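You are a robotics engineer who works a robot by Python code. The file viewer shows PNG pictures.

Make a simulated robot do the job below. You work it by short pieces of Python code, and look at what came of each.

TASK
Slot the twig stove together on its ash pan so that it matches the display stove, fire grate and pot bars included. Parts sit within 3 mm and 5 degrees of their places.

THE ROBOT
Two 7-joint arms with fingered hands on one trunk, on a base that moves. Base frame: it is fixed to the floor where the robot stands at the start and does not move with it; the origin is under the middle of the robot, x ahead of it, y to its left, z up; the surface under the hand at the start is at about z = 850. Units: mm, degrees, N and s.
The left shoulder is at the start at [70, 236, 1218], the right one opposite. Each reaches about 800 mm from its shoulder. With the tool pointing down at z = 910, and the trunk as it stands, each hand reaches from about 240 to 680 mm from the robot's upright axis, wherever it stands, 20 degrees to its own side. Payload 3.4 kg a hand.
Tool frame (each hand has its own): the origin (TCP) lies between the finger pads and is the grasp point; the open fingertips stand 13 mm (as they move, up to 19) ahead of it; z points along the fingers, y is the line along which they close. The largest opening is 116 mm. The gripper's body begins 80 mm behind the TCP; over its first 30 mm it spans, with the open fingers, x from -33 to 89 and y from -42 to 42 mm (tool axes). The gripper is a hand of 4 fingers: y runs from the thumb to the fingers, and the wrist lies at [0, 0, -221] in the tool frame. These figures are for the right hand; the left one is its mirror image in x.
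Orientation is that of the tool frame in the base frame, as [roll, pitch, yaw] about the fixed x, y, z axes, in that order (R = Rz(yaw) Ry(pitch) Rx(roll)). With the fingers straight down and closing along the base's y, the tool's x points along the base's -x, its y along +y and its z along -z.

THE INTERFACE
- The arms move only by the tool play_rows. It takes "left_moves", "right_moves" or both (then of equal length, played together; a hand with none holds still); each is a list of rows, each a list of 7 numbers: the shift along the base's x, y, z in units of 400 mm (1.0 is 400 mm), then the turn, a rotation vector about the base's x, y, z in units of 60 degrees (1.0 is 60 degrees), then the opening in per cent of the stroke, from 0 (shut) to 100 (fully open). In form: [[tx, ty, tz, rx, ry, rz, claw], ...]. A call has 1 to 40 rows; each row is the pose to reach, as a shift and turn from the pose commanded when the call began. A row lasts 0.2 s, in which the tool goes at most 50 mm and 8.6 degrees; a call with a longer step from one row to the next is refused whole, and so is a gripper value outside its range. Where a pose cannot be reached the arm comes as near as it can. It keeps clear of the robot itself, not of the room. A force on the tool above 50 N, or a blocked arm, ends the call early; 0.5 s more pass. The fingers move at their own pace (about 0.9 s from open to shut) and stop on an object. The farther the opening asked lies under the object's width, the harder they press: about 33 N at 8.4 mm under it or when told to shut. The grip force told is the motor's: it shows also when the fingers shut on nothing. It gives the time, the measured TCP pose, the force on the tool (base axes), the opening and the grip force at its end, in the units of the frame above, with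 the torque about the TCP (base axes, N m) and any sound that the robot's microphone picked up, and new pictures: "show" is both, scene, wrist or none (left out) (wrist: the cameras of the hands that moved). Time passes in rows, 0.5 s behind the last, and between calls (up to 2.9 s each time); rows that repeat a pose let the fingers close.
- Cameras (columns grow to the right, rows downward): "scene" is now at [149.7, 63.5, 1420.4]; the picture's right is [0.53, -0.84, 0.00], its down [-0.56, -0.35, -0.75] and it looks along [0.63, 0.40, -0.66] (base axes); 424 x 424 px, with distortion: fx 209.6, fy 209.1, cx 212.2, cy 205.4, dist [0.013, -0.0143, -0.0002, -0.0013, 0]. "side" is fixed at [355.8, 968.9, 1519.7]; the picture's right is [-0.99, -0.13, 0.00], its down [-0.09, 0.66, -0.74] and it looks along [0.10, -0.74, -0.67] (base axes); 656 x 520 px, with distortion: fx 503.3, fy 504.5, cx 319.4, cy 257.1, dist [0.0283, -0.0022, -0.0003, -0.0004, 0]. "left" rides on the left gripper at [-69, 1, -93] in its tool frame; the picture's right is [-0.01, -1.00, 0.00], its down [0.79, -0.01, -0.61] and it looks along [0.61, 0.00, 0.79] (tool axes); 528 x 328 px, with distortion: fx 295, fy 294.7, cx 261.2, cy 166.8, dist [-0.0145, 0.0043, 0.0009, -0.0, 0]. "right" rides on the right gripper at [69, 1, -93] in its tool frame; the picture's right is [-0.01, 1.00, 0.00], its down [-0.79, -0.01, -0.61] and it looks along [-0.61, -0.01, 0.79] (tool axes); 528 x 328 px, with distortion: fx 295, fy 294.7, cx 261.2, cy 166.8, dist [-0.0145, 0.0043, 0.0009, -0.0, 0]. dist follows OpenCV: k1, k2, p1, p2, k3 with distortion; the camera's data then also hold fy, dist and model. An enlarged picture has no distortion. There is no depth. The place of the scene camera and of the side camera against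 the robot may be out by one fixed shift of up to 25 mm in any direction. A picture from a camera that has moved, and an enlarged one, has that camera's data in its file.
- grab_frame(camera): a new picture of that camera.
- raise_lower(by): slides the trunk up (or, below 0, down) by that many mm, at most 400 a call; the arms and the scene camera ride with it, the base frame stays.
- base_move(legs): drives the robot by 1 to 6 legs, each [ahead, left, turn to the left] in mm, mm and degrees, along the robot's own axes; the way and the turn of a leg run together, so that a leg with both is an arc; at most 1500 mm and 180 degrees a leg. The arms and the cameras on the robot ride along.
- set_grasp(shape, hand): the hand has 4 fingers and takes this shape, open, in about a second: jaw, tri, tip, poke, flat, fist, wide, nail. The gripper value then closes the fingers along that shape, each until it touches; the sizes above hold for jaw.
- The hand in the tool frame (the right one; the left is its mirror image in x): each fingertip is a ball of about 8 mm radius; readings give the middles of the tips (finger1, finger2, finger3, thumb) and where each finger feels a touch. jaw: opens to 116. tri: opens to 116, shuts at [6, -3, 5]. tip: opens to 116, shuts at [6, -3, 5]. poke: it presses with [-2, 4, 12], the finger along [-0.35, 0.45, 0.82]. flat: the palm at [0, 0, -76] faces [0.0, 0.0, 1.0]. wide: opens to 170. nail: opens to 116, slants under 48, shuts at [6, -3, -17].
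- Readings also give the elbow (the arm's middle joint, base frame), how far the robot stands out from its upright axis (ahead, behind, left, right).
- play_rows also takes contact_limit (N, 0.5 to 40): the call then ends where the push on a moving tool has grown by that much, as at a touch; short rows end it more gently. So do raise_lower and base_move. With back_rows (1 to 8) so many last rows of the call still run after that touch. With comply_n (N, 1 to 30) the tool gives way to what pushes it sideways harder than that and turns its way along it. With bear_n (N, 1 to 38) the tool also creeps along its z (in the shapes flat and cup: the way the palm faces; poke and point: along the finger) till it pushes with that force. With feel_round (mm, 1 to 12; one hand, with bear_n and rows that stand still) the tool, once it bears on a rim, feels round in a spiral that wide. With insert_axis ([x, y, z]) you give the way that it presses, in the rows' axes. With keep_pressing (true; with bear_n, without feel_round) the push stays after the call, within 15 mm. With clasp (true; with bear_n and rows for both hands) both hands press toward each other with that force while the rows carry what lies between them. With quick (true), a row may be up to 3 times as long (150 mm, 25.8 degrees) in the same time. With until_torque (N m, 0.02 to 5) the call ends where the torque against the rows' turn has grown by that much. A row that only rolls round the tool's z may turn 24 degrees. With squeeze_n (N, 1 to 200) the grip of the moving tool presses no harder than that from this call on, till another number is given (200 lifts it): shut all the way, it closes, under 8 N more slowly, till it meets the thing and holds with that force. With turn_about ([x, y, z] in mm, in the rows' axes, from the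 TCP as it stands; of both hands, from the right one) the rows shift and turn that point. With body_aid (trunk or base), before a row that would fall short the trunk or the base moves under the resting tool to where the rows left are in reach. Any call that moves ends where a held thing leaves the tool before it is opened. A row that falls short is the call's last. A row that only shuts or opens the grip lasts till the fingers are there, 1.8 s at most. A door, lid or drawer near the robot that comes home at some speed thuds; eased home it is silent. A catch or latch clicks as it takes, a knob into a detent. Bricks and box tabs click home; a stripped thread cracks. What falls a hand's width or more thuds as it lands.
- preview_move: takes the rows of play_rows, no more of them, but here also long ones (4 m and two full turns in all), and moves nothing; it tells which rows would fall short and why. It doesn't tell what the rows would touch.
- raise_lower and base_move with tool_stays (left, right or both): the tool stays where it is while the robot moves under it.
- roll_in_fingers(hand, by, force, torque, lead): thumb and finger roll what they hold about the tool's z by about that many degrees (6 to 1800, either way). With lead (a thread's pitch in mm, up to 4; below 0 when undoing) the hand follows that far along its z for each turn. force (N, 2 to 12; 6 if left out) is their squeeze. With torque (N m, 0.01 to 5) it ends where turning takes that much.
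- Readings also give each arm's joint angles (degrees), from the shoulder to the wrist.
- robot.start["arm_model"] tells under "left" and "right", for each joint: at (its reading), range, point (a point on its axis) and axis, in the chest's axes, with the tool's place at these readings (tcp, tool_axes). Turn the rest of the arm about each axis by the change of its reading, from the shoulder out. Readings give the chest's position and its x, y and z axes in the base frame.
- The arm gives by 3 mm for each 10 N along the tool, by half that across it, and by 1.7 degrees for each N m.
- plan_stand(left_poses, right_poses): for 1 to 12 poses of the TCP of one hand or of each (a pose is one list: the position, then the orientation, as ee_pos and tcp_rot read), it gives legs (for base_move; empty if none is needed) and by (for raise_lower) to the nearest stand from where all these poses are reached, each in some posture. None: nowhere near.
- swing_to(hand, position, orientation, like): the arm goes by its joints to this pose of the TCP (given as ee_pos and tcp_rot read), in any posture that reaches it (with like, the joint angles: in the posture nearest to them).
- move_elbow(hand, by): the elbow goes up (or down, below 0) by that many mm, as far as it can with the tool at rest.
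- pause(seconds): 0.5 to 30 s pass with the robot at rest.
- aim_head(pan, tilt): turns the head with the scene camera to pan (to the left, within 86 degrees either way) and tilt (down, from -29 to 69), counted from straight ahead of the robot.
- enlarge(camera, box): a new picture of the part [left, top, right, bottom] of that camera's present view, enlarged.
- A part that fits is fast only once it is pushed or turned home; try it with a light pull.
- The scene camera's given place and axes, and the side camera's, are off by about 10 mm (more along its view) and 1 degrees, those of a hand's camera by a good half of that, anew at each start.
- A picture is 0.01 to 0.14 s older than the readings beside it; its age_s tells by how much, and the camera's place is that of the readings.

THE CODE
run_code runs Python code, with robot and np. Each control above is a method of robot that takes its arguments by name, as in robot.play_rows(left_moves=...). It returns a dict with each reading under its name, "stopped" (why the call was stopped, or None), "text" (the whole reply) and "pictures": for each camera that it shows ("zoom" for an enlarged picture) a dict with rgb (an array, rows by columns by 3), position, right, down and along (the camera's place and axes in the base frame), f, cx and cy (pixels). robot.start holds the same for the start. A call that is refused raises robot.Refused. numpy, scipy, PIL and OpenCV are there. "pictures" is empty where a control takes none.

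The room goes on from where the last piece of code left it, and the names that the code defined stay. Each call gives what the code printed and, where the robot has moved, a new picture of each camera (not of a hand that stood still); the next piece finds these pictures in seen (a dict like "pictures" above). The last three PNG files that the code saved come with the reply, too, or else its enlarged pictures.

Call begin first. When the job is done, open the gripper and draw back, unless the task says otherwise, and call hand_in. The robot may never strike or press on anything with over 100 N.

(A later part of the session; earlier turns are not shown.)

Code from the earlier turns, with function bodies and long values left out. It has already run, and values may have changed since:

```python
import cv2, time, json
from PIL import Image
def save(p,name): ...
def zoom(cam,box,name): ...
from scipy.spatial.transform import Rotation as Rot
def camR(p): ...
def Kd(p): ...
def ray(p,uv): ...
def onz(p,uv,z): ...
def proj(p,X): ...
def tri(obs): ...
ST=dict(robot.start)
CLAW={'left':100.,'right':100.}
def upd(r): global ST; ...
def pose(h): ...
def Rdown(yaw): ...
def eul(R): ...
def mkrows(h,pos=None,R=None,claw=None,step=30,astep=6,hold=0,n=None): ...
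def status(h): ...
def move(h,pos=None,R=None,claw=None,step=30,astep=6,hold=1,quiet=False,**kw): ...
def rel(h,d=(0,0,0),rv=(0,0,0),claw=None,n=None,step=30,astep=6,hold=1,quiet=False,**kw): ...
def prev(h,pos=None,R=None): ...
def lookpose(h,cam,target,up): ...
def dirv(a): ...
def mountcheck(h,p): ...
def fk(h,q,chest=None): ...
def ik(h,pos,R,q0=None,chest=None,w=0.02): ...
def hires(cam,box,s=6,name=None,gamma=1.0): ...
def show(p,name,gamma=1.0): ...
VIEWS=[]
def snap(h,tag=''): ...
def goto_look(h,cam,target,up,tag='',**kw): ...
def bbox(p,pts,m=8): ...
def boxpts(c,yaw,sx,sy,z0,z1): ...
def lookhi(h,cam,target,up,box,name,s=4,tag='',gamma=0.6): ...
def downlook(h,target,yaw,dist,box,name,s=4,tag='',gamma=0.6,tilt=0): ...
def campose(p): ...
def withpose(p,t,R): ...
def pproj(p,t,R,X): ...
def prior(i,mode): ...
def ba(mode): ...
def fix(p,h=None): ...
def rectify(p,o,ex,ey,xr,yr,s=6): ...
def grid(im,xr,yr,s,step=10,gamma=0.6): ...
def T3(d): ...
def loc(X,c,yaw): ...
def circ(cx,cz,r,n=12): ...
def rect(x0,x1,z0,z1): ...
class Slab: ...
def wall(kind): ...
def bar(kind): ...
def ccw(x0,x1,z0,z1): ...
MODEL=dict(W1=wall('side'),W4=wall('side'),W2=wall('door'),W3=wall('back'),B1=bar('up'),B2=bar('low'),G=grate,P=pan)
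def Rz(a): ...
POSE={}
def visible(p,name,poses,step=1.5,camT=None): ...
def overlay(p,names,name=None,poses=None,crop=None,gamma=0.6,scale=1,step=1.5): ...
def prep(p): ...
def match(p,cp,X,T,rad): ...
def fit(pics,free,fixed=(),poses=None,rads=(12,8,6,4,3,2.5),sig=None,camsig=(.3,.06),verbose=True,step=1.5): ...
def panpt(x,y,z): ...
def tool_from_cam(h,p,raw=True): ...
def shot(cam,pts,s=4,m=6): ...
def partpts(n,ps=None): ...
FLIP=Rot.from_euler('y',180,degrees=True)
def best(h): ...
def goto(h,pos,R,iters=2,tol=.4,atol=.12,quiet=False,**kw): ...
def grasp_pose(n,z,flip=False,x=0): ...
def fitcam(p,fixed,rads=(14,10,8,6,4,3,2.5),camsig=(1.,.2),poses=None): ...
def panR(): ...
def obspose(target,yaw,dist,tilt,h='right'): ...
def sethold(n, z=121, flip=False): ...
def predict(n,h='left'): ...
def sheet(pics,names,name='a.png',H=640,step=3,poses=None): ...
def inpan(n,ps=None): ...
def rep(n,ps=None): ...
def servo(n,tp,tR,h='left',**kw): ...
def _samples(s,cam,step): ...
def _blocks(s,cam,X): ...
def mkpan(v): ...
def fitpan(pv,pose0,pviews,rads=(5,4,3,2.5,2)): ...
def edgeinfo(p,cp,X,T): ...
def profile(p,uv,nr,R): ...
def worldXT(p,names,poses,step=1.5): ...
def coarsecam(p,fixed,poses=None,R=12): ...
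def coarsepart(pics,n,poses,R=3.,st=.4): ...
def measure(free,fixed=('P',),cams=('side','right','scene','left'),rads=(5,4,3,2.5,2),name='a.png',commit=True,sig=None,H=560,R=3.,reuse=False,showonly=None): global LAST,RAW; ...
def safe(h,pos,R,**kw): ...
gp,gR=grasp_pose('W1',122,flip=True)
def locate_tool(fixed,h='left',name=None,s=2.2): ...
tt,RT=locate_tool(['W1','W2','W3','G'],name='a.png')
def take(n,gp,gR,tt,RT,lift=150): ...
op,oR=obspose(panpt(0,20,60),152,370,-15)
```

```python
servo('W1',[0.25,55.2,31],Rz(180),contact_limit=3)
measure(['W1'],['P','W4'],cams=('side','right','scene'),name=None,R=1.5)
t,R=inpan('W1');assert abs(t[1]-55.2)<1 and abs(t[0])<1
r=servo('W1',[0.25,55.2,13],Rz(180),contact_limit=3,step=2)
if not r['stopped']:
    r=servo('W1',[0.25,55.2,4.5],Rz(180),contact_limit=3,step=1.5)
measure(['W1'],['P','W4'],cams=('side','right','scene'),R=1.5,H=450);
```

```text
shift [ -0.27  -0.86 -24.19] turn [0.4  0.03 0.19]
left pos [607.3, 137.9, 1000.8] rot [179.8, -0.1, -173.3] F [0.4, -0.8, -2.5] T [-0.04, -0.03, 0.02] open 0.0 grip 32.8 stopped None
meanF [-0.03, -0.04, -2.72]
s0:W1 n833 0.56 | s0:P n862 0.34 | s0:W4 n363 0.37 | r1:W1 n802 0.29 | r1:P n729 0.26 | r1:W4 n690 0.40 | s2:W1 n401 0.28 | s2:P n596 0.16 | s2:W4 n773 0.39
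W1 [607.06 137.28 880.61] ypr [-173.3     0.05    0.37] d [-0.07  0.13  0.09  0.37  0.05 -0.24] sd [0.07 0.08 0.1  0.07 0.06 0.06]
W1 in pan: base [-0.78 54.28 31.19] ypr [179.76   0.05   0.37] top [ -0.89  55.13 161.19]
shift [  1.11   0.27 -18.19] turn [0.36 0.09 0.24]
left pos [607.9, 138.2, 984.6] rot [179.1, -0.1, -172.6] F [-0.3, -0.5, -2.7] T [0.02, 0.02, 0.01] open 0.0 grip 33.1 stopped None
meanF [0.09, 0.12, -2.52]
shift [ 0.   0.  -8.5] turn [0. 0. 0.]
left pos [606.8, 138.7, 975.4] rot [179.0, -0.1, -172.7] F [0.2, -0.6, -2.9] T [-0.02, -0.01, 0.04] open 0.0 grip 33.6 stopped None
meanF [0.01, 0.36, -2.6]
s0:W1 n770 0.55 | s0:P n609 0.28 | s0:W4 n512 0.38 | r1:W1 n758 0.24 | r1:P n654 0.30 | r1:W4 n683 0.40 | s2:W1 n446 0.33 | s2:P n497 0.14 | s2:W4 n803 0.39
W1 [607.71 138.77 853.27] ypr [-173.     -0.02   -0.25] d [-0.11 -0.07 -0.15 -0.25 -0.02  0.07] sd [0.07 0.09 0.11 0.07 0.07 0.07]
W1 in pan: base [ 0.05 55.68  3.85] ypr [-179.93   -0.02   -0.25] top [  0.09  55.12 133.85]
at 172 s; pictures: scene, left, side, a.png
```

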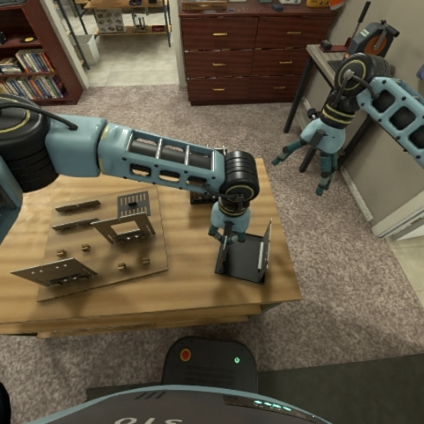

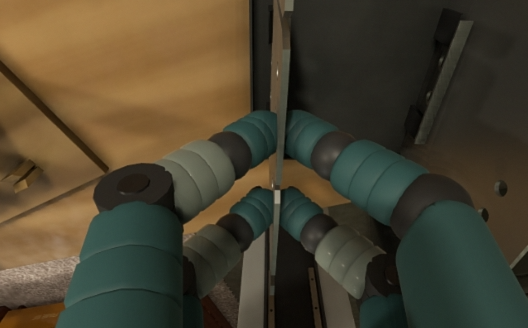

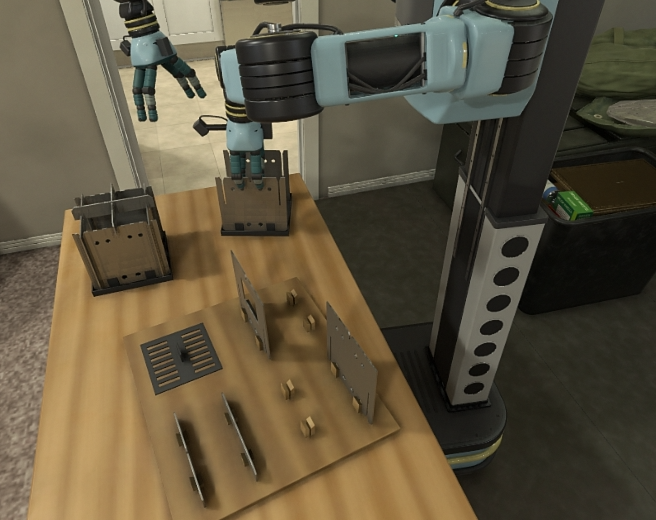

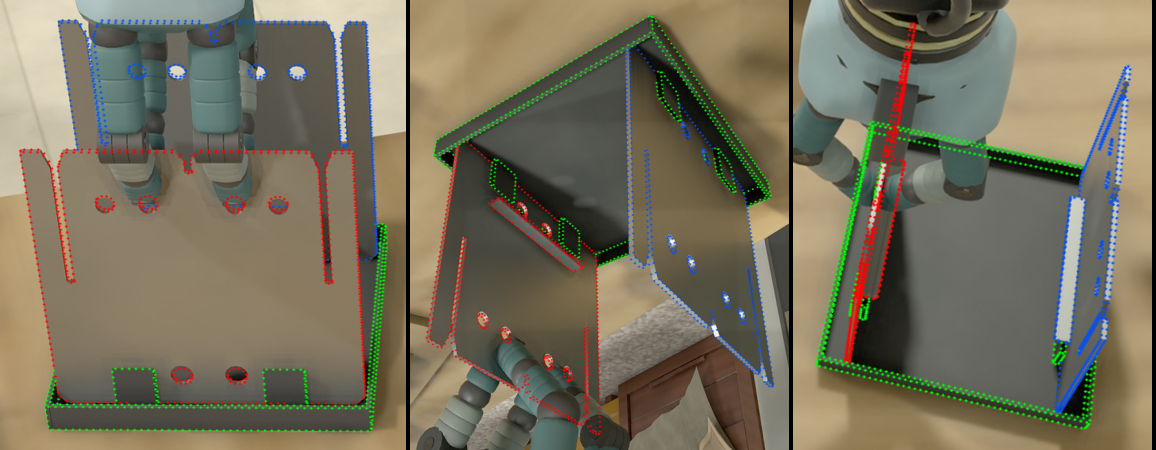

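```python
r=servo('W1',[0.2,54.9,3.8],Rz(180)*Rot.from_euler('x',1.7,degrees=True),contact_limit=3,step=1)
r=rel('left',[0,0,-1.3],n=3,hold=4,contact_limit=3);print(ST.get('left_mean force'))
rel('left',claw=12,hold=4)
rel('left',claw=30,hold=3)
rel('left',[0,0,60],step=10,hold=3,contact_limit=4)
POSE['W1']=(panpt(0.2,54.7,3.2),panR()*Rz(180)*Rot.from_euler('x',2,degrees=True))
measure(['W1'],['P','W4'],cams=('side','right','scene','left'),R=2,H=450);
```

```text
shift [-0.29  3.32 -0.1 ] turn [-1.93 -0.26 -0.07]
left pos [606.4, 142.0, 973.8] rot [-178.9, -0.3, -173.0] F [0.6, -0.5, -2.2] T [-0.01, -0.04, 0.07] open 0.0 grip 33.1 stopped None
meanF [0.28, -0.26, -2.83]
left pos [606.5, 142.1, 973.5] rot [-178.9, -0.3, -173.0] F [-0.7, 0.0, -1.2] T [-0.07, -0.01, 0.08] open 0.0 grip 32.7 stopped None
[-0.62, -0.27, -0.68]
left pos [606.8, 141.9, 973.1] rot [-179.0, -0.3, -173.0] F [-0.2, 0.1, -0.4] T [0.0, -0.02, -0.02] open 14.2 grip 0.0 stopped None
left pos [606.8, 141.9, 973.0] rot [-179.0, -0.3, -173.0] F [0.5, -0.4, 0.1] T [0.04, 0.04, 0.0] open 34.4 grip 0.1 stopped None
left pos [607.9, 139.4, 1033.6] rot [-178.7, 0.0, -172.7] F [0.2, -0.3, 0.8] T [0.01, -0.01, 0.0] open 34.4 grip 0.0 stopped None
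s0:W1 n818 0.56 | s0:P n614 0.30 | s0:W4 n572 0.42 | r1:W1 n923 0.30 | r1:P n679 0.33 | r1:W4 n675 0.43 | s2:W1 n723 0.54 | s2:P n493 0.13 | s2:W4 n803 0.38 | l3:W1 n542 0.49 | l3:P n440 0.34 | l3:W4 n356 0.68
W1 [607.51 138.11 852.84] ypr [-172.95   -0.04    1.93] d [ 0.04  0.18  0.35 -0.07 -0.03  0.12] sd [0.06 0.06 0.1  0.05 0.07 0.05]
W1 in pan: base [-0.23 55.05  3.42] ypr [-179.88   -0.04    1.93] top [ -0.15  59.43 133.35]
at 182 s; pictures: scene, left, side, a.png
```

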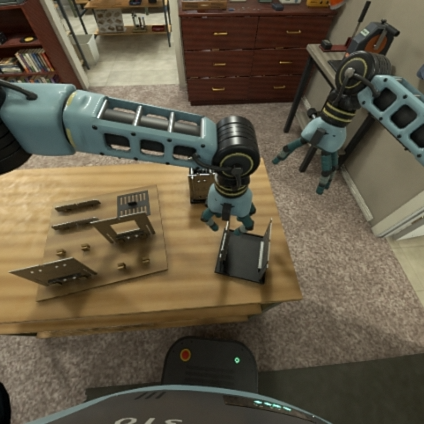

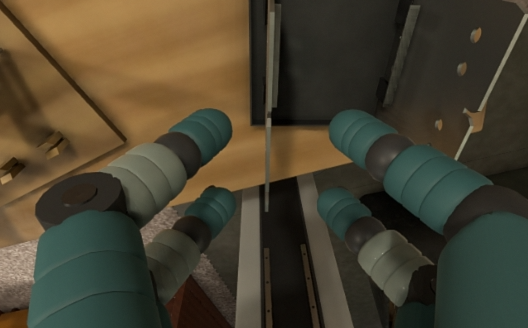

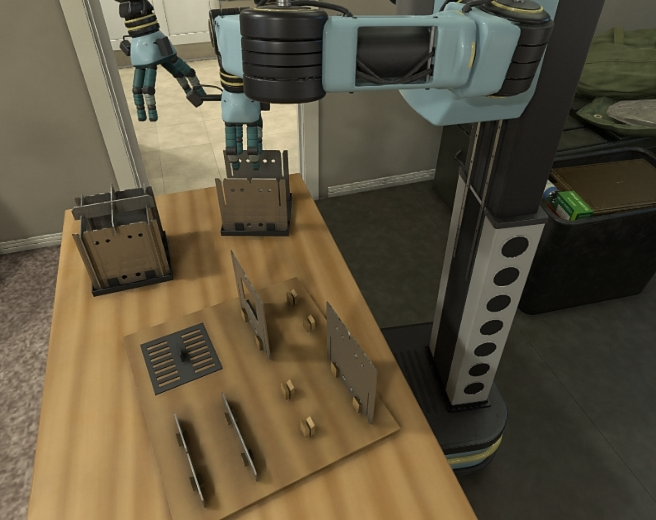

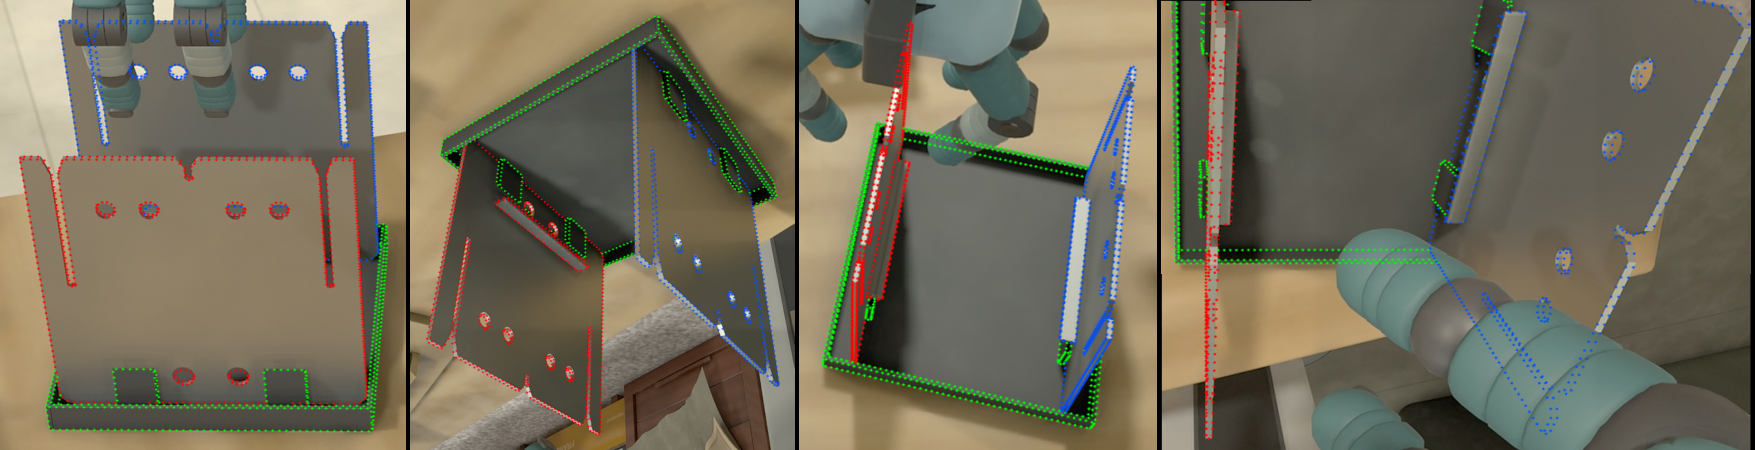

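```python
safe('left',panpt(0,-52,175),Rdown(6.9),hold=3)
tt,RT=locate_tool(['P','W4','W1']);print(panR().inv().apply(tt-POSE['P'][0]))
r=rel('left',panpt(0,-54,124)-tt,(Rdown(6.93)*RT.inv()).as_rotvec(degrees=True),step=8,hold=2,contact_limit=3);assert not r['stopped']
r=rel('left',panR().apply([0,-19.5,0]),step=1.5,hold=5,contact_limit=2.5);print(ST.get('left_mean force'),ST.get('left_touch'))
r=rel('left',panR().apply([0,12,0]),step=4,hold=1)
r=rel('left',[0,0,55],step=10,hold=3,contact_limit=4)
POSE['W4']=(panpt(0.2,-55.,3.2),panR()*Rot.from_euler('x',2,degrees=True))
measure(['W4'],['P','W1'],cams=('side','right','scene'),R=2,H=450);
```

```text
left pos [620.8, 34.2, 1024.0] rot [179.9, -0.1, -173.4] F [0.0, 0.0, 0.1] T [0.0, -0.02, -0.03] open 34.4 grip 0.0 stopped None
fitcam left [-1.26 -1.25  0.26  0.29 -0.13 -0.11] n 1154 med 0.49
[  0.3  -51.17 174.78]
left pos [620.2, 31.4, 972.5] rot [179.9, 0.2, -173.4] F [0.6, 0.0, 0.3] T [-0.01, 0.0, 0.0] open 34.4 grip 0.0 stopped None
left pos [622.5, 12.7, 971.1] rot [179.9, 0.4, -173.1] F [-0.4, -0.1, 0.5] T [0.0, 0.02, 0.02] open 34.8 grip 0.1 stopped None
[0.29, 0.14, 0.17] [[-18.7, 0.9, 3.7], [19.3, 1.3, 4.1], [19.4, -0.1, 4.1], [-19.4, -1.1, 3.5]]
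left pos [621.7, 24.5, 973.8] rot [179.9, 0.4, -173.1] F [-0.7, 0.0, 0.6] T [0.03, 0.02, -0.04] open 34.8 grip 0.1 stopped None
left pos [621.1, 24.8, 1027.7] rot [180.0, 0.3, -173.1] F [-0.7, 0.7, 1.3] T [-0.01, -0.03, 0.0] open 34.8 grip 0.1 stopped None
s0:W4 n728 0.65 | s0:P n631 0.29 | s0:W1 n839 0.56 | r1:W4 n422 0.82 | r1:P n673 0.23 | r1:W1 n905 0.29 | s2:W4 n474 0.76 | s2:P n460 0.17 | s2:W1 n782 0.41
W4 [621.36  28.94 852.04] ypr [7.12 0.04 0.79] d [-0.55  0.83  0.89 -1.21  0.05  0.18] sd [0.09 0.08 0.13 0.07 0.1  0.08]
W4 in pan: base [  0.34 -54.99   2.62] ypr [0.18 0.04 0.79] top [  0.44 -56.79 132.61]
at 195 s; pictures: scene, left, side, a.png
```

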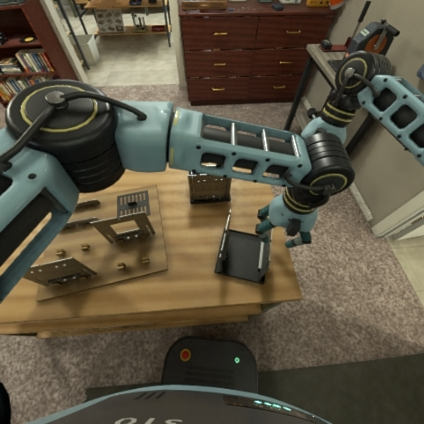

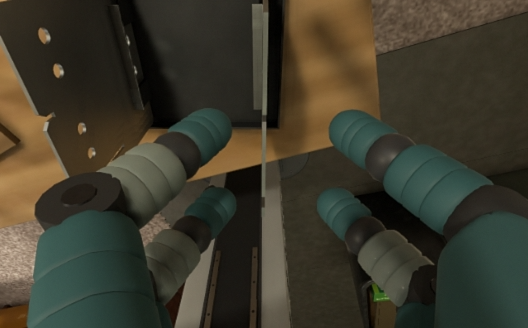

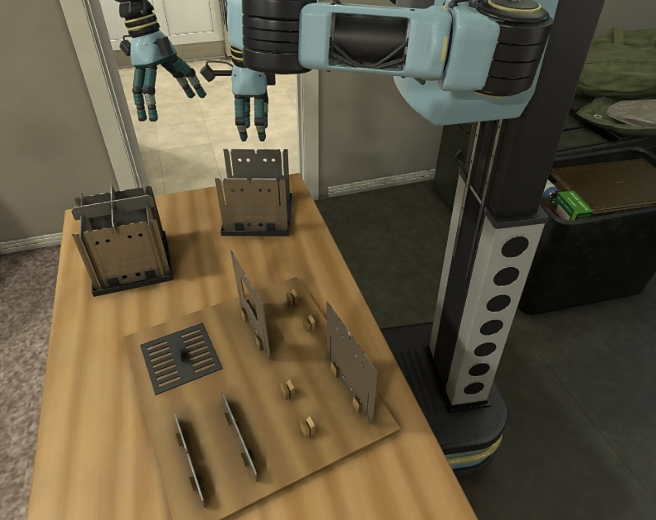

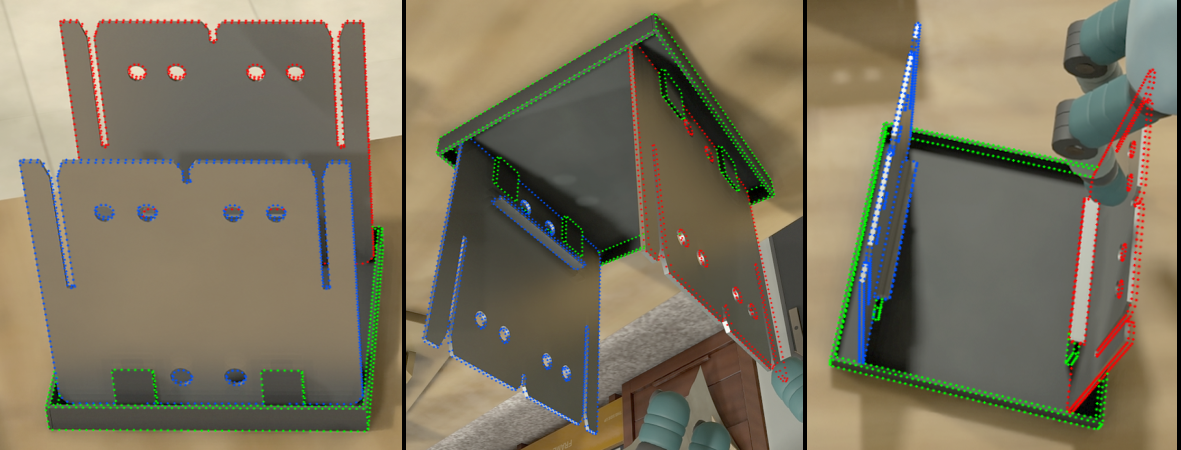

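```python
for a in(-2,-.7):
    POSE['W4']=(panpt(0.2,-55.3,3.2),panR()*Rot.from_euler('x',a,degrees=True))
    measure(['W4'],['P','W1'],cams=('side','right','scene'),R=2,H=450,reuse=True,rads=(7,5,4,3,2.5,2))
```

```text
s0:W4 n732 0.46 | s0:P n630 0.29 | s0:W1 n838 0.56 | r1:W4 n661 0.17 | r1:P n673 0.23 | r1:W1 n905 0.27 | s2:W4 n608 0.22 | s2:P n455 0.15 | s2:W1 n788 0.44
W4 [621.37  28.58 852.7 ] ypr [ 7.02 -0.   -0.15] d [ 0.21 -0.13 -0.55  1.85 -0.01  0.08] sd [0.08 0.07 0.11 0.06 0.08 0.05]
W4 in pan: base [  0.3  -55.35   3.28] ypr [ 0.08 -0.   -0.15] top [  0.29 -55.02 133.28]
s0:W4 n717 0.44 | s0:P n630 0.29 | s0:W1 n838 0.56 | r1:W4 n661 0.17 | r1:P n672 0.23 | r1:W1 n905 0.28 | s2:W4 n606 0.21 | s2:P n456 0.16 | s2:W1 n788 0.44
W4 [621.36  28.58 852.68] ypr [ 7.02  0.   -0.14] d [-0.19  0.29  0.2   0.56  0.    0.09] sd [0.08 0.07 0.11 0.06 0.08 0.05]
W4 in pan: base [  0.29 -55.35   3.26] ypr [ 0.09  0.   -0.14] top [  0.3  -55.02 133.26]
at 195 s; pictures: a.png
```

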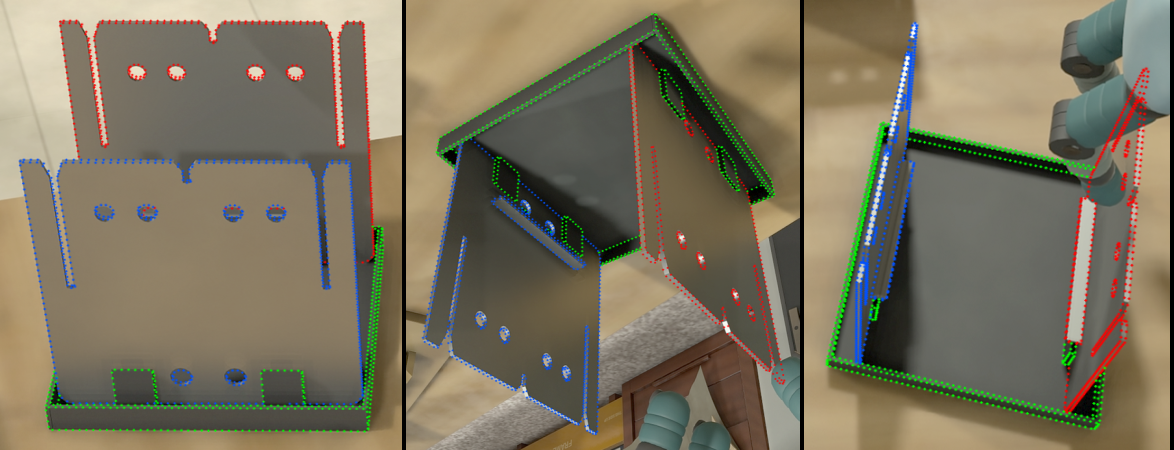

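```python
safe('left',panpt(0,20,240),Rdown(30))
safe('left',[620,400,1090],Rdown(124.4));print(ST['left_joint angles'])
ims=[]
for sh in('tri','tip'):
    r=upd(robot.set_grasp(shape=sh,hand='left'));CLAW['left']=100.;print(sh,'open',ST['left_fingertips'])
    rel('left',claw=25,hold=6,quiet=True);print(ST['left_opening'],ST['left_fingertips'])
    rel('left',claw=3,hold=6,quiet=True);print(ST['left_opening'],ST['left_fingertips'])
    t0,R0=pose('left');ims.append(robot.grab_frame(camera='left')['pictures']['left']['rgb'])
    z=shot('side',[t0+[a,b,c] for a in(-50,50) for b in(-50,50) for c in(-20,130)],3)['rgb'];ims.append(cv2.resize(z,(int(z.shape[1]*328/z.shape[0]),328)))
Image.fromarray(np.hstack(ims)).save('a.png')
```

```text
left pos [613.6, 101.8, 1090.3] rot [-179.9, 0.2, -150.0] F [0.3, 0.8, 0.5] T [-0.01, -0.04, -0.01] open 34.8 grip 0.1 stopped None
left pos [619.8, 401.3, 1088.9] rot [179.6, 0.1, -55.5] F [-0.5, -0.2, 0.8] T [0.0, 0.01, -0.02] open 34.8 grip 0.2 stopped None
[107.4, 53.0, -106.8, 102.0, -81.6, 84.0, 66.5]
tri open [[-18.9, 64.7, 5.2], [20.0, 64.9, 4.9], [19.3, -65.0, 5.0], [-18.7, -65.9, 5.0]]
28.7 [[-19.1, 23.0, 4.7], [19.0, 21.5, 5.6], [18.7, -22.6, 4.7], [-18.5, -23.2, 4.6]]
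3.3 [[-18.5, 8.9, 5.4], [19.3, 8.9, 5.2], [19.0, -9.4, 4.1], [-18.8, -8.9, 5.2]]
tip open [[-19.0, 64.5, 5.2], [18.8, 63.9, 4.7], [18.6, -64.1, 5.8], [-18.6, -65.2, 4.9]]
28.3 [[-18.8, 21.6, 5.3], [18.7, 22.4, 4.8], [18.8, -23.0, 4.5], [-18.8, -22.2, 5.1]]
4.7 [[-19.4, 9.5, 3.9], [18.7, 8.7, 4.4], [18.4, -8.9, 3.8], [-20.2, -9.6, 4.4]]
at 213 s; pictures: scene, left, side, a.png
```

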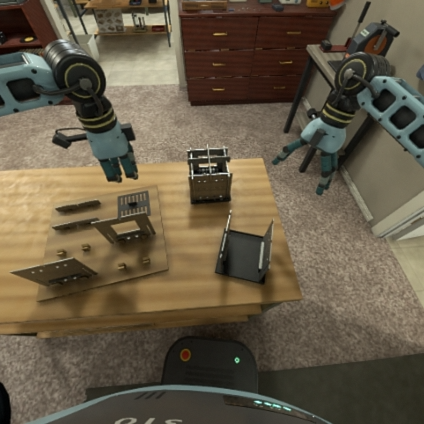

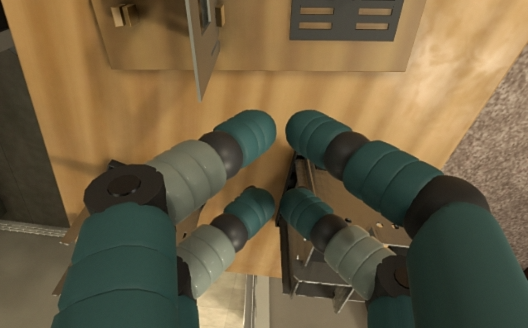

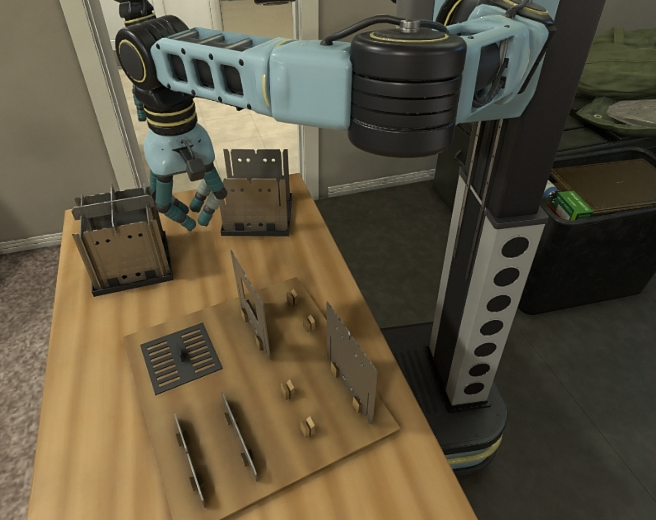

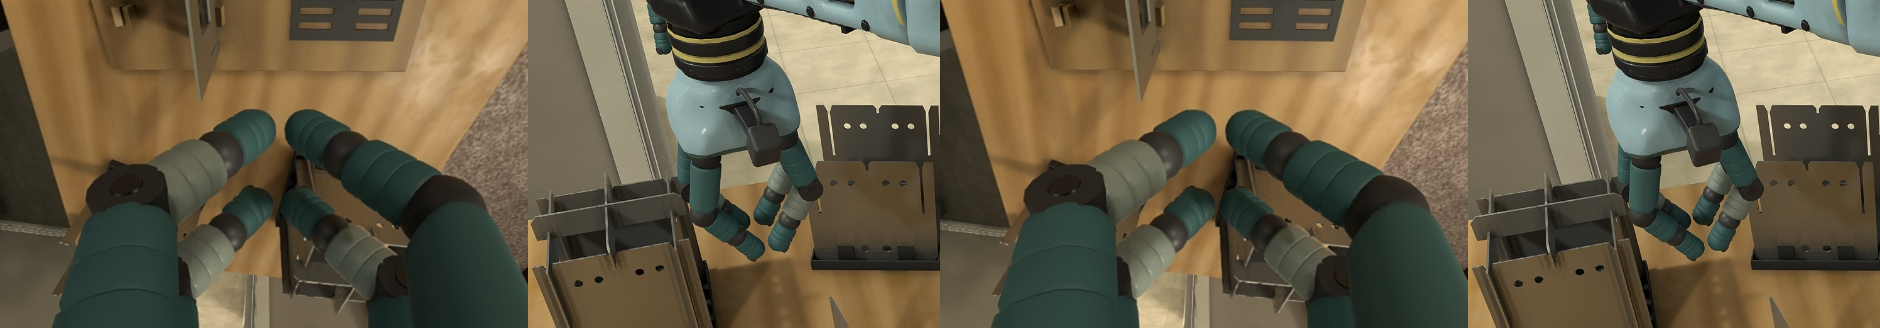

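```python
r=upd(robot.set_grasp(shape='jaw',hand='left'));CLAW['left']=100.
rel('left',claw=28,hold=5,quiet=True)
TILT=Rot.from_euler('y',-5,degrees=True)
gp,gR=grasp_pose('G',22);gR=gR*TILT
safe('left',gp+[0,0,200],gR)
safe('left',gp+[0,0,45],gR,step=20,hold=3);print(ST['left_joint angles'],ST['left_elbow'])
tt,RT=locate_tool(['G','W2','B1','B2'],name='a.png',s=2.5);print('tool in grasp frame',gR.inv().apply(tt-gp),(gR.inv()*RT).as_rotvec(degrees=True))
ims=[overlay(VIEWS[10]['c'],['G'],None,crop=[735,320,885,400],scale=4,step=3),overlay(VIEWS[6]['c'],['G'],None,crop=[560,680,710,760],scale=4,step=3)]
Image.fromarray(np.hstack([cv2.resize(overlay(VIEWS[10]['c'],['G'],None,scale=4,step=3)[1280:1600,2940:3540],None,fx=1,fy=1),overlay(VIEWS[6]['c'],['G'],None,scale=4,step=3)[2720:3040,2240:2840]])).save('b.png')
```

```text
left pos [653.0, 482.0, 1081.7] rot [180.0, 4.6, -55.5] F [0.4, -0.4, -0.2] T [0.0, 0.04, -0.02] open 32.5 grip 0.0 stopped None
left pos [651.8, 480.6, 924.5] rot [179.9, 5.5, -55.9] F [0.7, -0.3, -0.3] T [-0.01, 0.01, 0.03] open 32.5 grip 0.0 stopped None
[88.7, 43.2, -113.6, 75.3, -89.2, 68.6, 52.0] [347.8, 502.8, 1282.5]
fitcam left [-0.2  -0.16 -0.84 -0.01 -0.06 -0.06] n 1398 med 0.27
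tool in grasp frame [ -3.74   0.88 -43.64] [-0.01 -0.34  0.18]
at 220 s; pictures: scene, left, side, a.png, b.png
```

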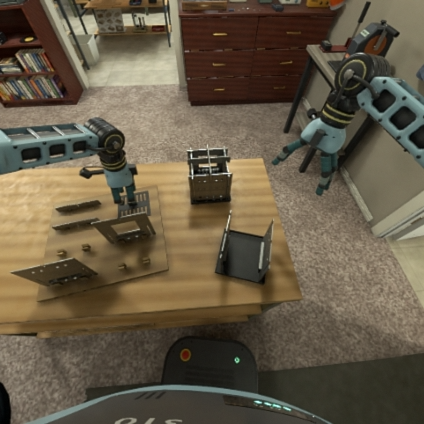

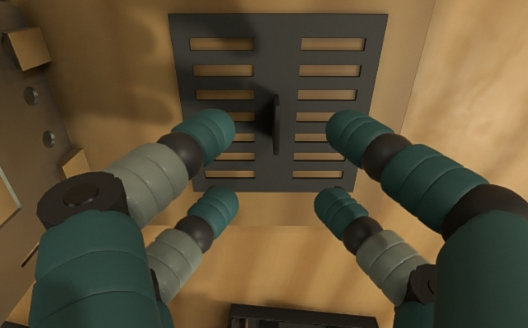

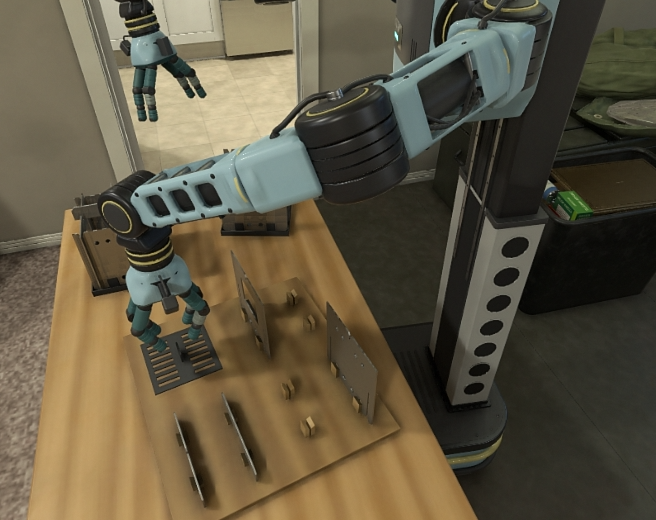

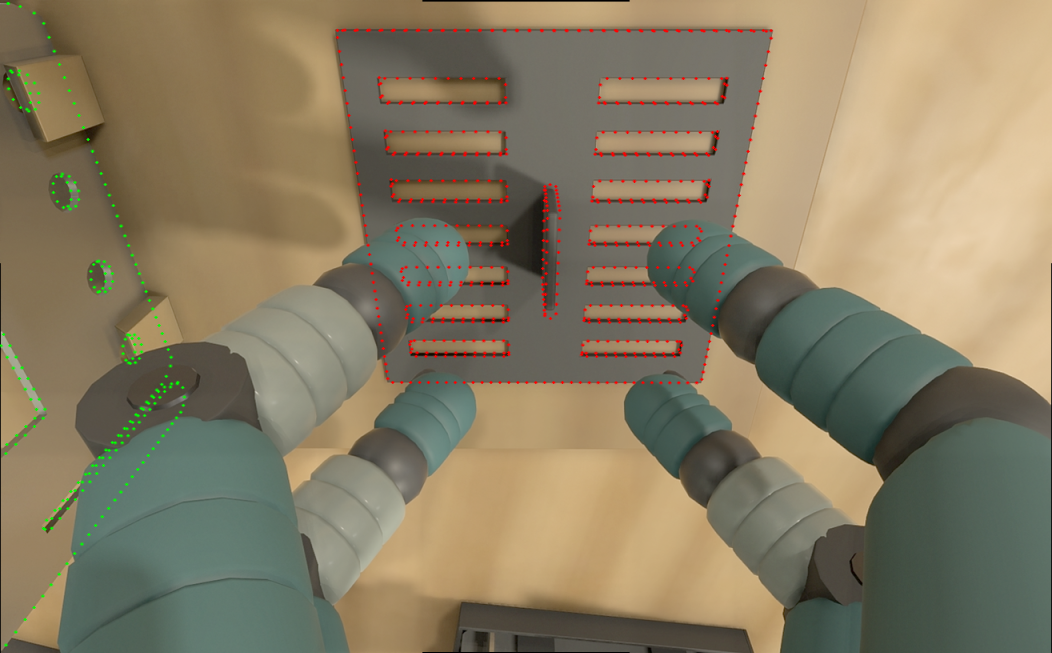

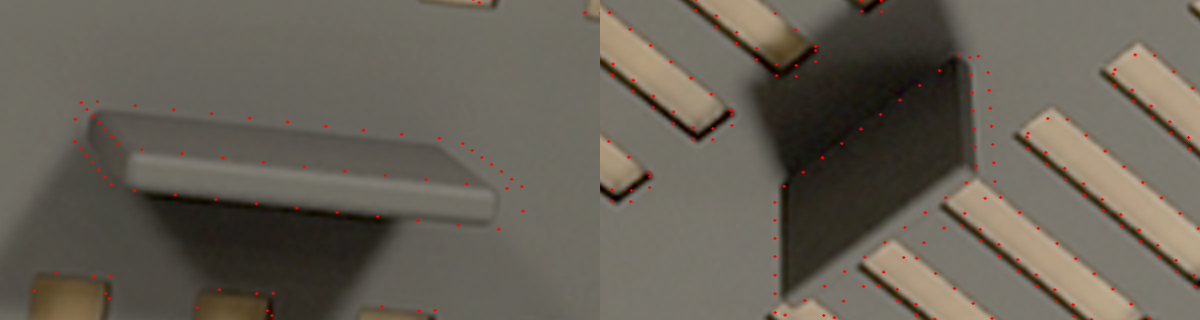

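```python
MODEL['G'][1]=Slab(ccw(-14,14,2,23),t=3)
gp2=gp+POSE['G'][1].apply([-0.4,0,-1.5])
r=rel('left',gp2-tt,(gR*RT.inv()).as_rotvec(degrees=True),step=8,hold=2,contact_limit=4);assert not r['stopped']
rel('left',claw=10,hold=3,quiet=True)
r=rel('left',claw=0,hold=8); print(ST['left_fingertips'],r.get('left_touch'),r.get('left_mean force'))
pl=fix(hires('left',[130,0,420,280],3));overlay(pl,['G'],'a.png',step=4,scale=.8);
```

```text
left pos [653.6, 482.1, 879.7] rot [179.8, 4.9, -55.7] F [0.1, -0.7, 0.2] T [-0.02, -0.03, -0.01] open 32.5 grip 0.0 stopped None
left pos [653.3, 481.7, 879.9] rot [179.6, 5.0, -55.8] F [1.2, -1.1, -0.6] T [-0.04, -0.02, 0.0] open 0.4 grip 23.6 stopped None
[[-18.6, 1.8, 2.2], [19.2, 2.6, 3.3], [19.4, -2.5, 2.2], [-20.3, -3.9, 2.0]] None [0.05, -0.06, 0.16]
at 228 s; pictures: scene, left, side, a.png
```

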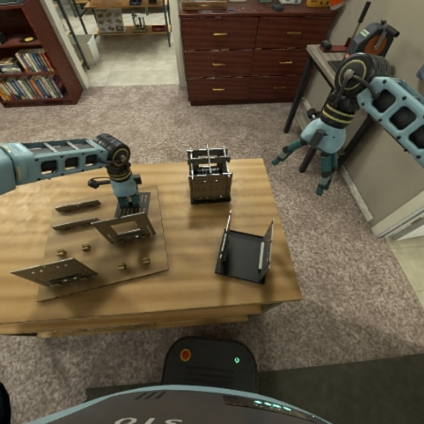

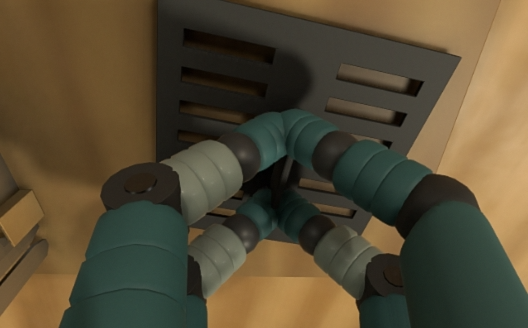

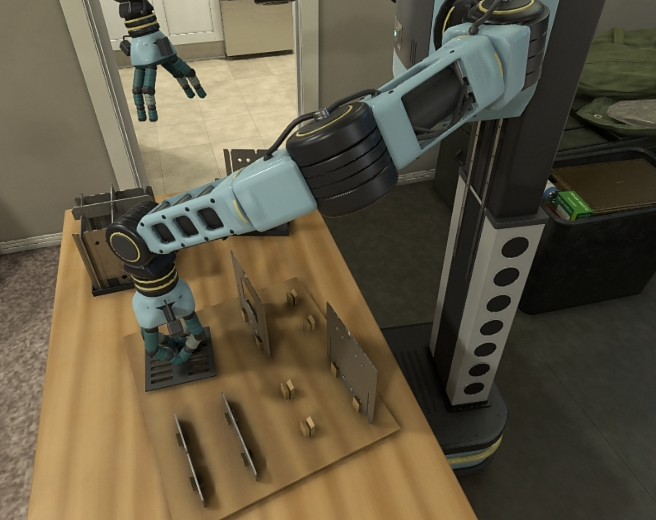

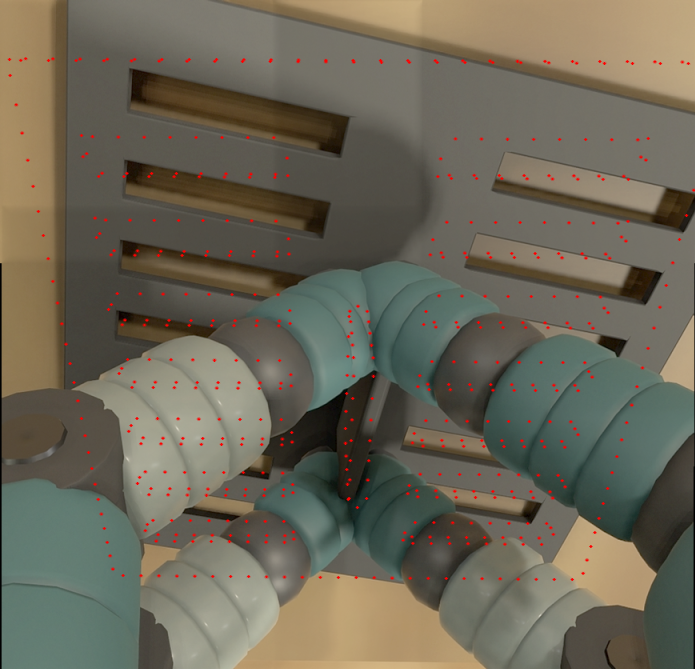

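```python
rel('left',claw=8,hold=4)
rel('left',claw=28,hold=4)
rel('left',[0,0,50],step=8,hold=3,contact_limit=4)
pl=fix(hires('left',[0,0,528,328],2.2));pl=fitcam(coarsecam(pl,['W2']),['W2'],rads=(5,4,3),camsig=(.5,.1));show(pl,'a.png',.6)
```

```text
left pos [653.3, 481.7, 880.1] rot [179.6, 5.0, -55.8] F [-1.0, 0.7, -0.2] T [0.01, 0.04, -0.01] open 9.2 grip 0.1 stopped None
left pos [653.3, 481.6, 880.2] rot [179.6, 5.0, -55.8] F [0.6, 0.8, 0.0] T [0.0, 0.0, 0.0] open 31.6 grip 0.0 stopped None
left pos [652.9, 481.1, 929.9] rot [-179.9, 5.0, -55.7] F [-0.4, -0.4, -0.5] T [-0.02, -0.02, 0.02] open 31.6 grip 0.0 stopped None
fitcam left [ 0.01 -0.1   0.16 -0.02  0.03  0.02] n 200 med 0.37
at 235 s; pictures: scene, left, side, a.png
```

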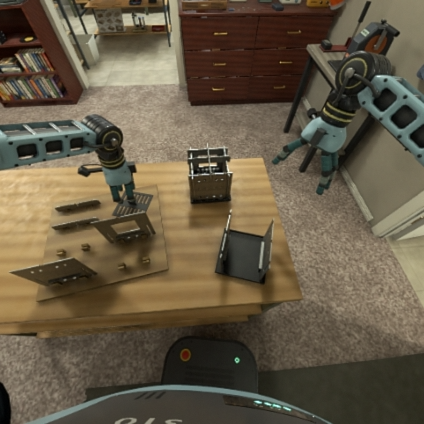

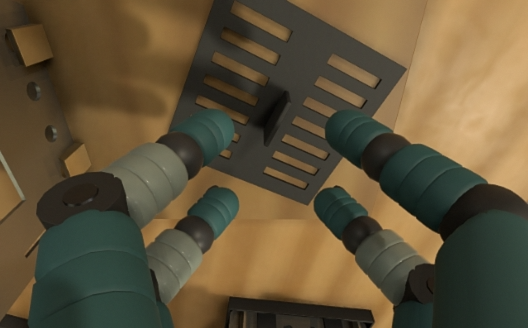

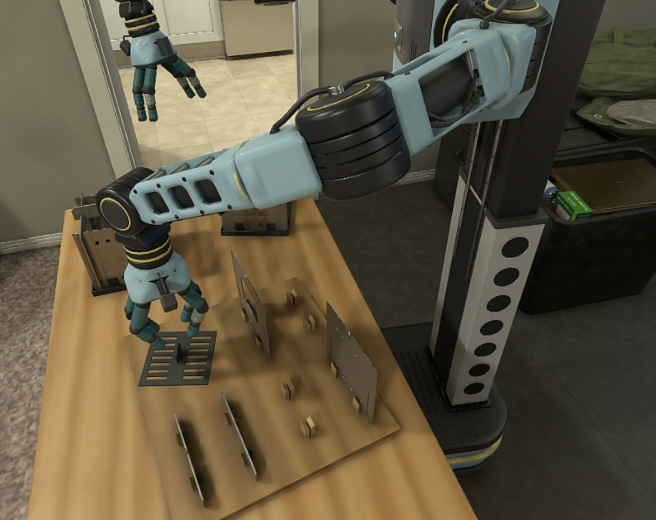

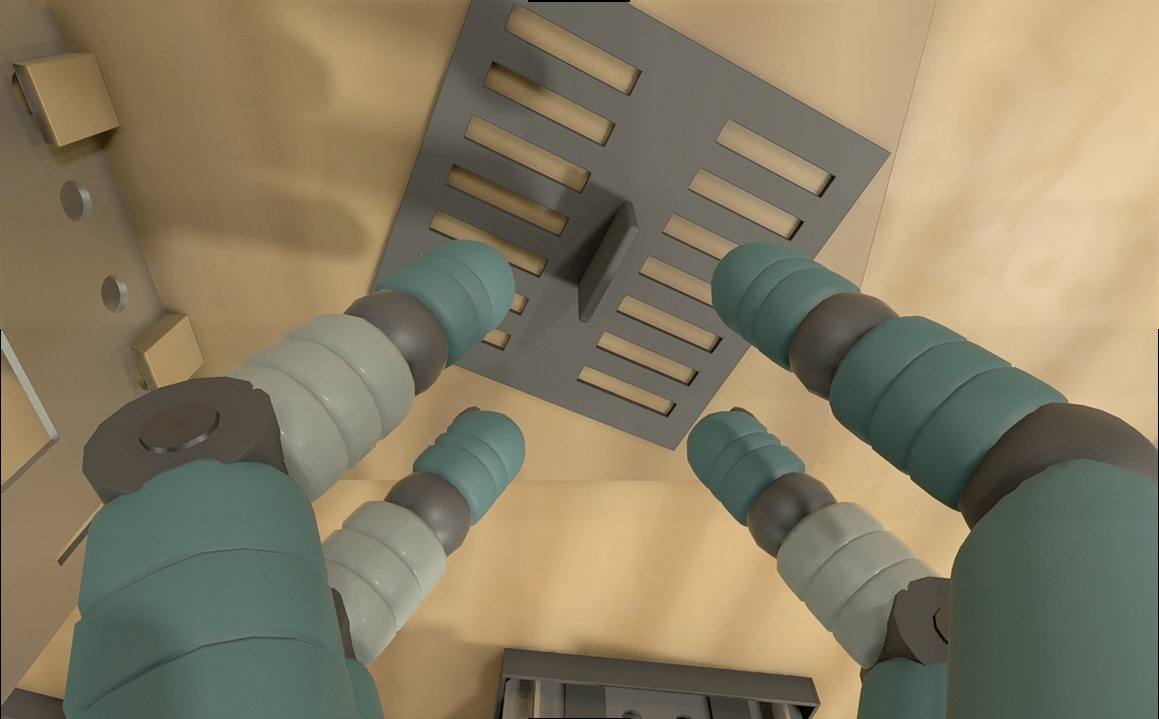

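```python
a,b=onz(pl,(890,153),860.6),onz(pl,(674,449),860.6);ex=(a-b)/np.linalg.norm(a-b);yw=np.degrees(np.arctan2(ex[1],ex[0]));c=(a+b)/2+52.8*dirv(yw+90);print(np.linalg.norm(a-b),yw,c)
POSE['G']=(np.r_[c[:2],858.6],Rz(yw))
ps_=shot('side',partpts('G'),6)
ps,pq=fit([pl,ps_],['G'],['W2'],rads=(8,6,4,3,2.5,2),sig={'G':[3,3,.5,.2,.2,3]},camsig=(.6,.12));POSE.update(ps)
sheet(pq,['G'],H=400)
def grate_grasp():
    t,R=POSE['G'];Rt=R*FLIP*Rot.from_euler('y',-12,degrees=True)
    return t+R.apply([0,0,15.5])-Rt.apply([19,0,4.0]),Rt
gp,gR=grate_grasp();print(gp,eul(gR))
safe('left',gp+[0,0,40],gR,step=10,astep=4,hold=3);print(ST['left_joint angles'])
tt,RT=locate_tool(['G','W2','B1','B2'],name='b.png',s=2.2);print('tool vs grasp',tt-gp,(gR.inv()*RT).as_rotvec(degrees=True))
```

```text
105.37156019052163 99.01239381351897 [653.91 483.85 860.6 ]
l0:G n1212 0.33 | l0:W2 n189 0.37 | s1:G n1417 0.25
G [653.73 483.74 858.92] ypr [98.92 -0.02 -0.3 ] d [-0.09  0.24  0.32 -0.3  -0.02 -0.09] sd [0.27 0.15 0.26 0.1  0.08 0.07]
[650.86 501.25 882.29] [-179.69213281434725, 12.016429312887707, -81.01179489353063]
left pos [650.0, 502.1, 921.1] rot [-179.8, 11.9, -81.0] F [-0.7, 0.7, 0.6] T [-0.02, 0.0, -0.02] open 31.6 grip 0.1 stopped None
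[91.3, 43.1, -118.2, 77.8, -95.5, 67.4, 32.1]
fitcam left [ 0.1   0.03  0.23  0.02  0.03 -0.03] n 1176 med 0.30
tool vs grasp [ 0.    1.46 38.92] [-0.15  0.52 -0.08]
at 237 s; pictures: scene, left, side, a.png, b.png
```

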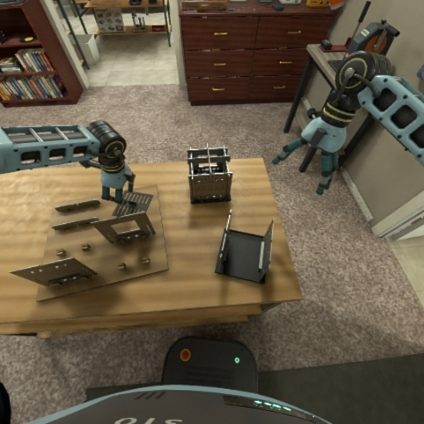

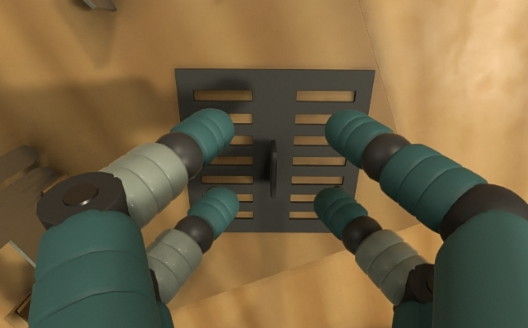

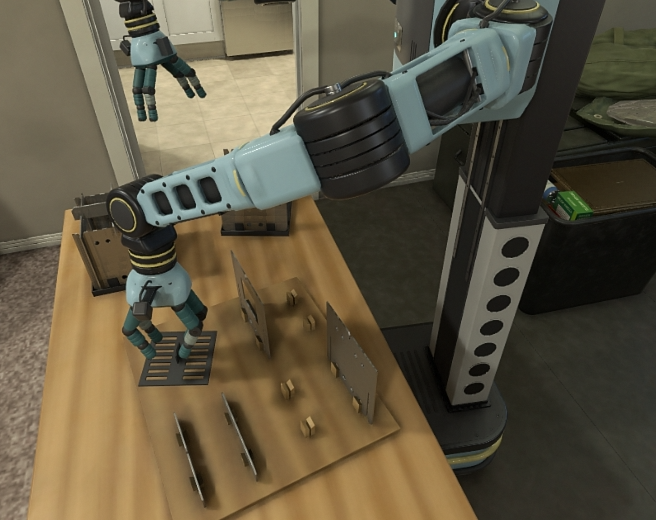

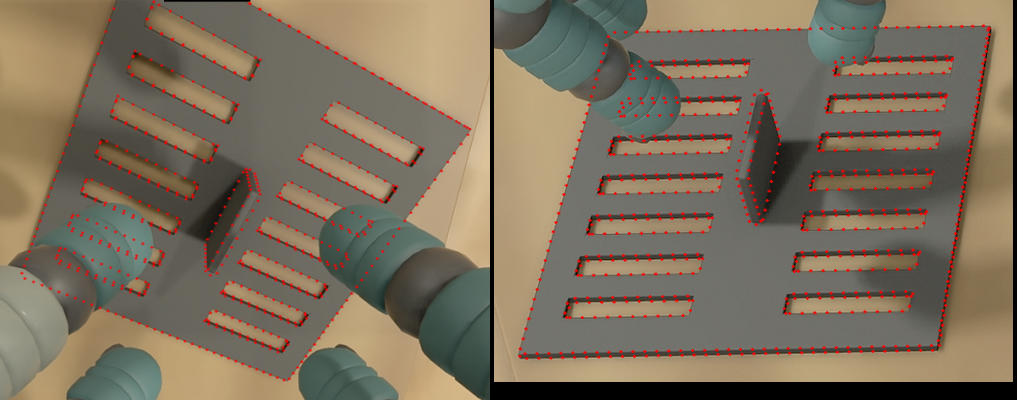

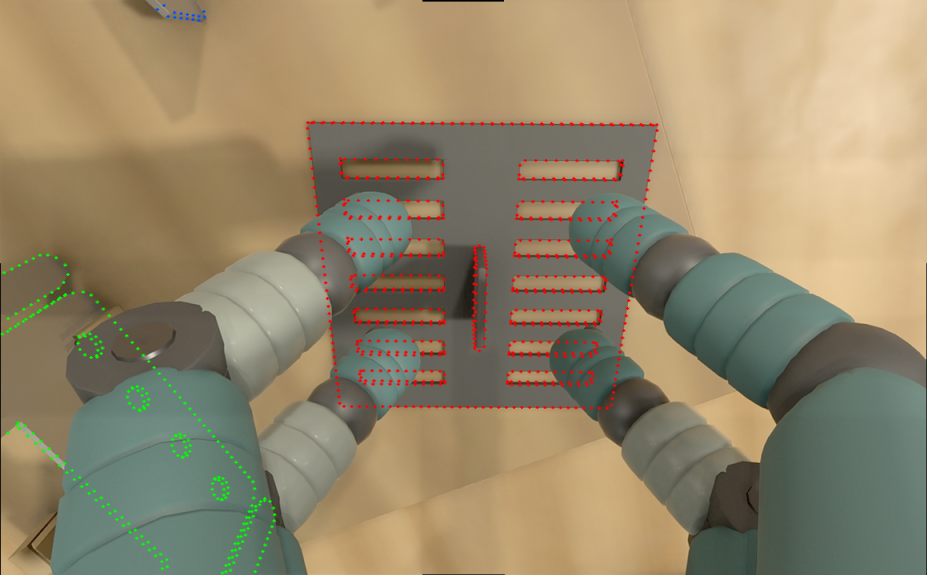

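```python
r=rel('left',gp-tt,(gR*RT.inv()).as_rotvec(degrees=True),step=8,hold=2,contact_limit=4);assert not r['stopped']
rel('left',claw=10,hold=3,quiet=True)
r=rel('left',claw=0,hold=8); print(ST['left_fingertips'],r.get('left_touch'),r.get('left_mean force'))
pl=fix(hires('left',[130,0,420,300],2.5));overlay(pl,['G'],'a.png',step=4,scale=.8);
```

```text
left pos [651.5, 499.6, 882.7] rot [-179.7, 12.3, -81.2] F [-0.8, -0.5, -0.4] T [0.0, -0.02, -0.01] open 31.6 grip 0.1 stopped None
left pos [651.6, 499.6, 882.2] rot [-179.8, 12.3, -81.3] F [-0.2, 0.7, -0.9] T [0.01, 0.01, 0.02] open 0.1 grip 32.7 stopped None
[[-19.2, 6.0, 4.6], [19.3, 6.7, 3.8], [18.5, -7.3, 3.9], [-17.6, -3.8, 3.0]] [None, [18.4, 1.4, 3.8], [19.4, -2.0, 3.5], None] [-0.26, -0.09, -0.79]
at 244 s; pictures: scene, left, side, a.png
```

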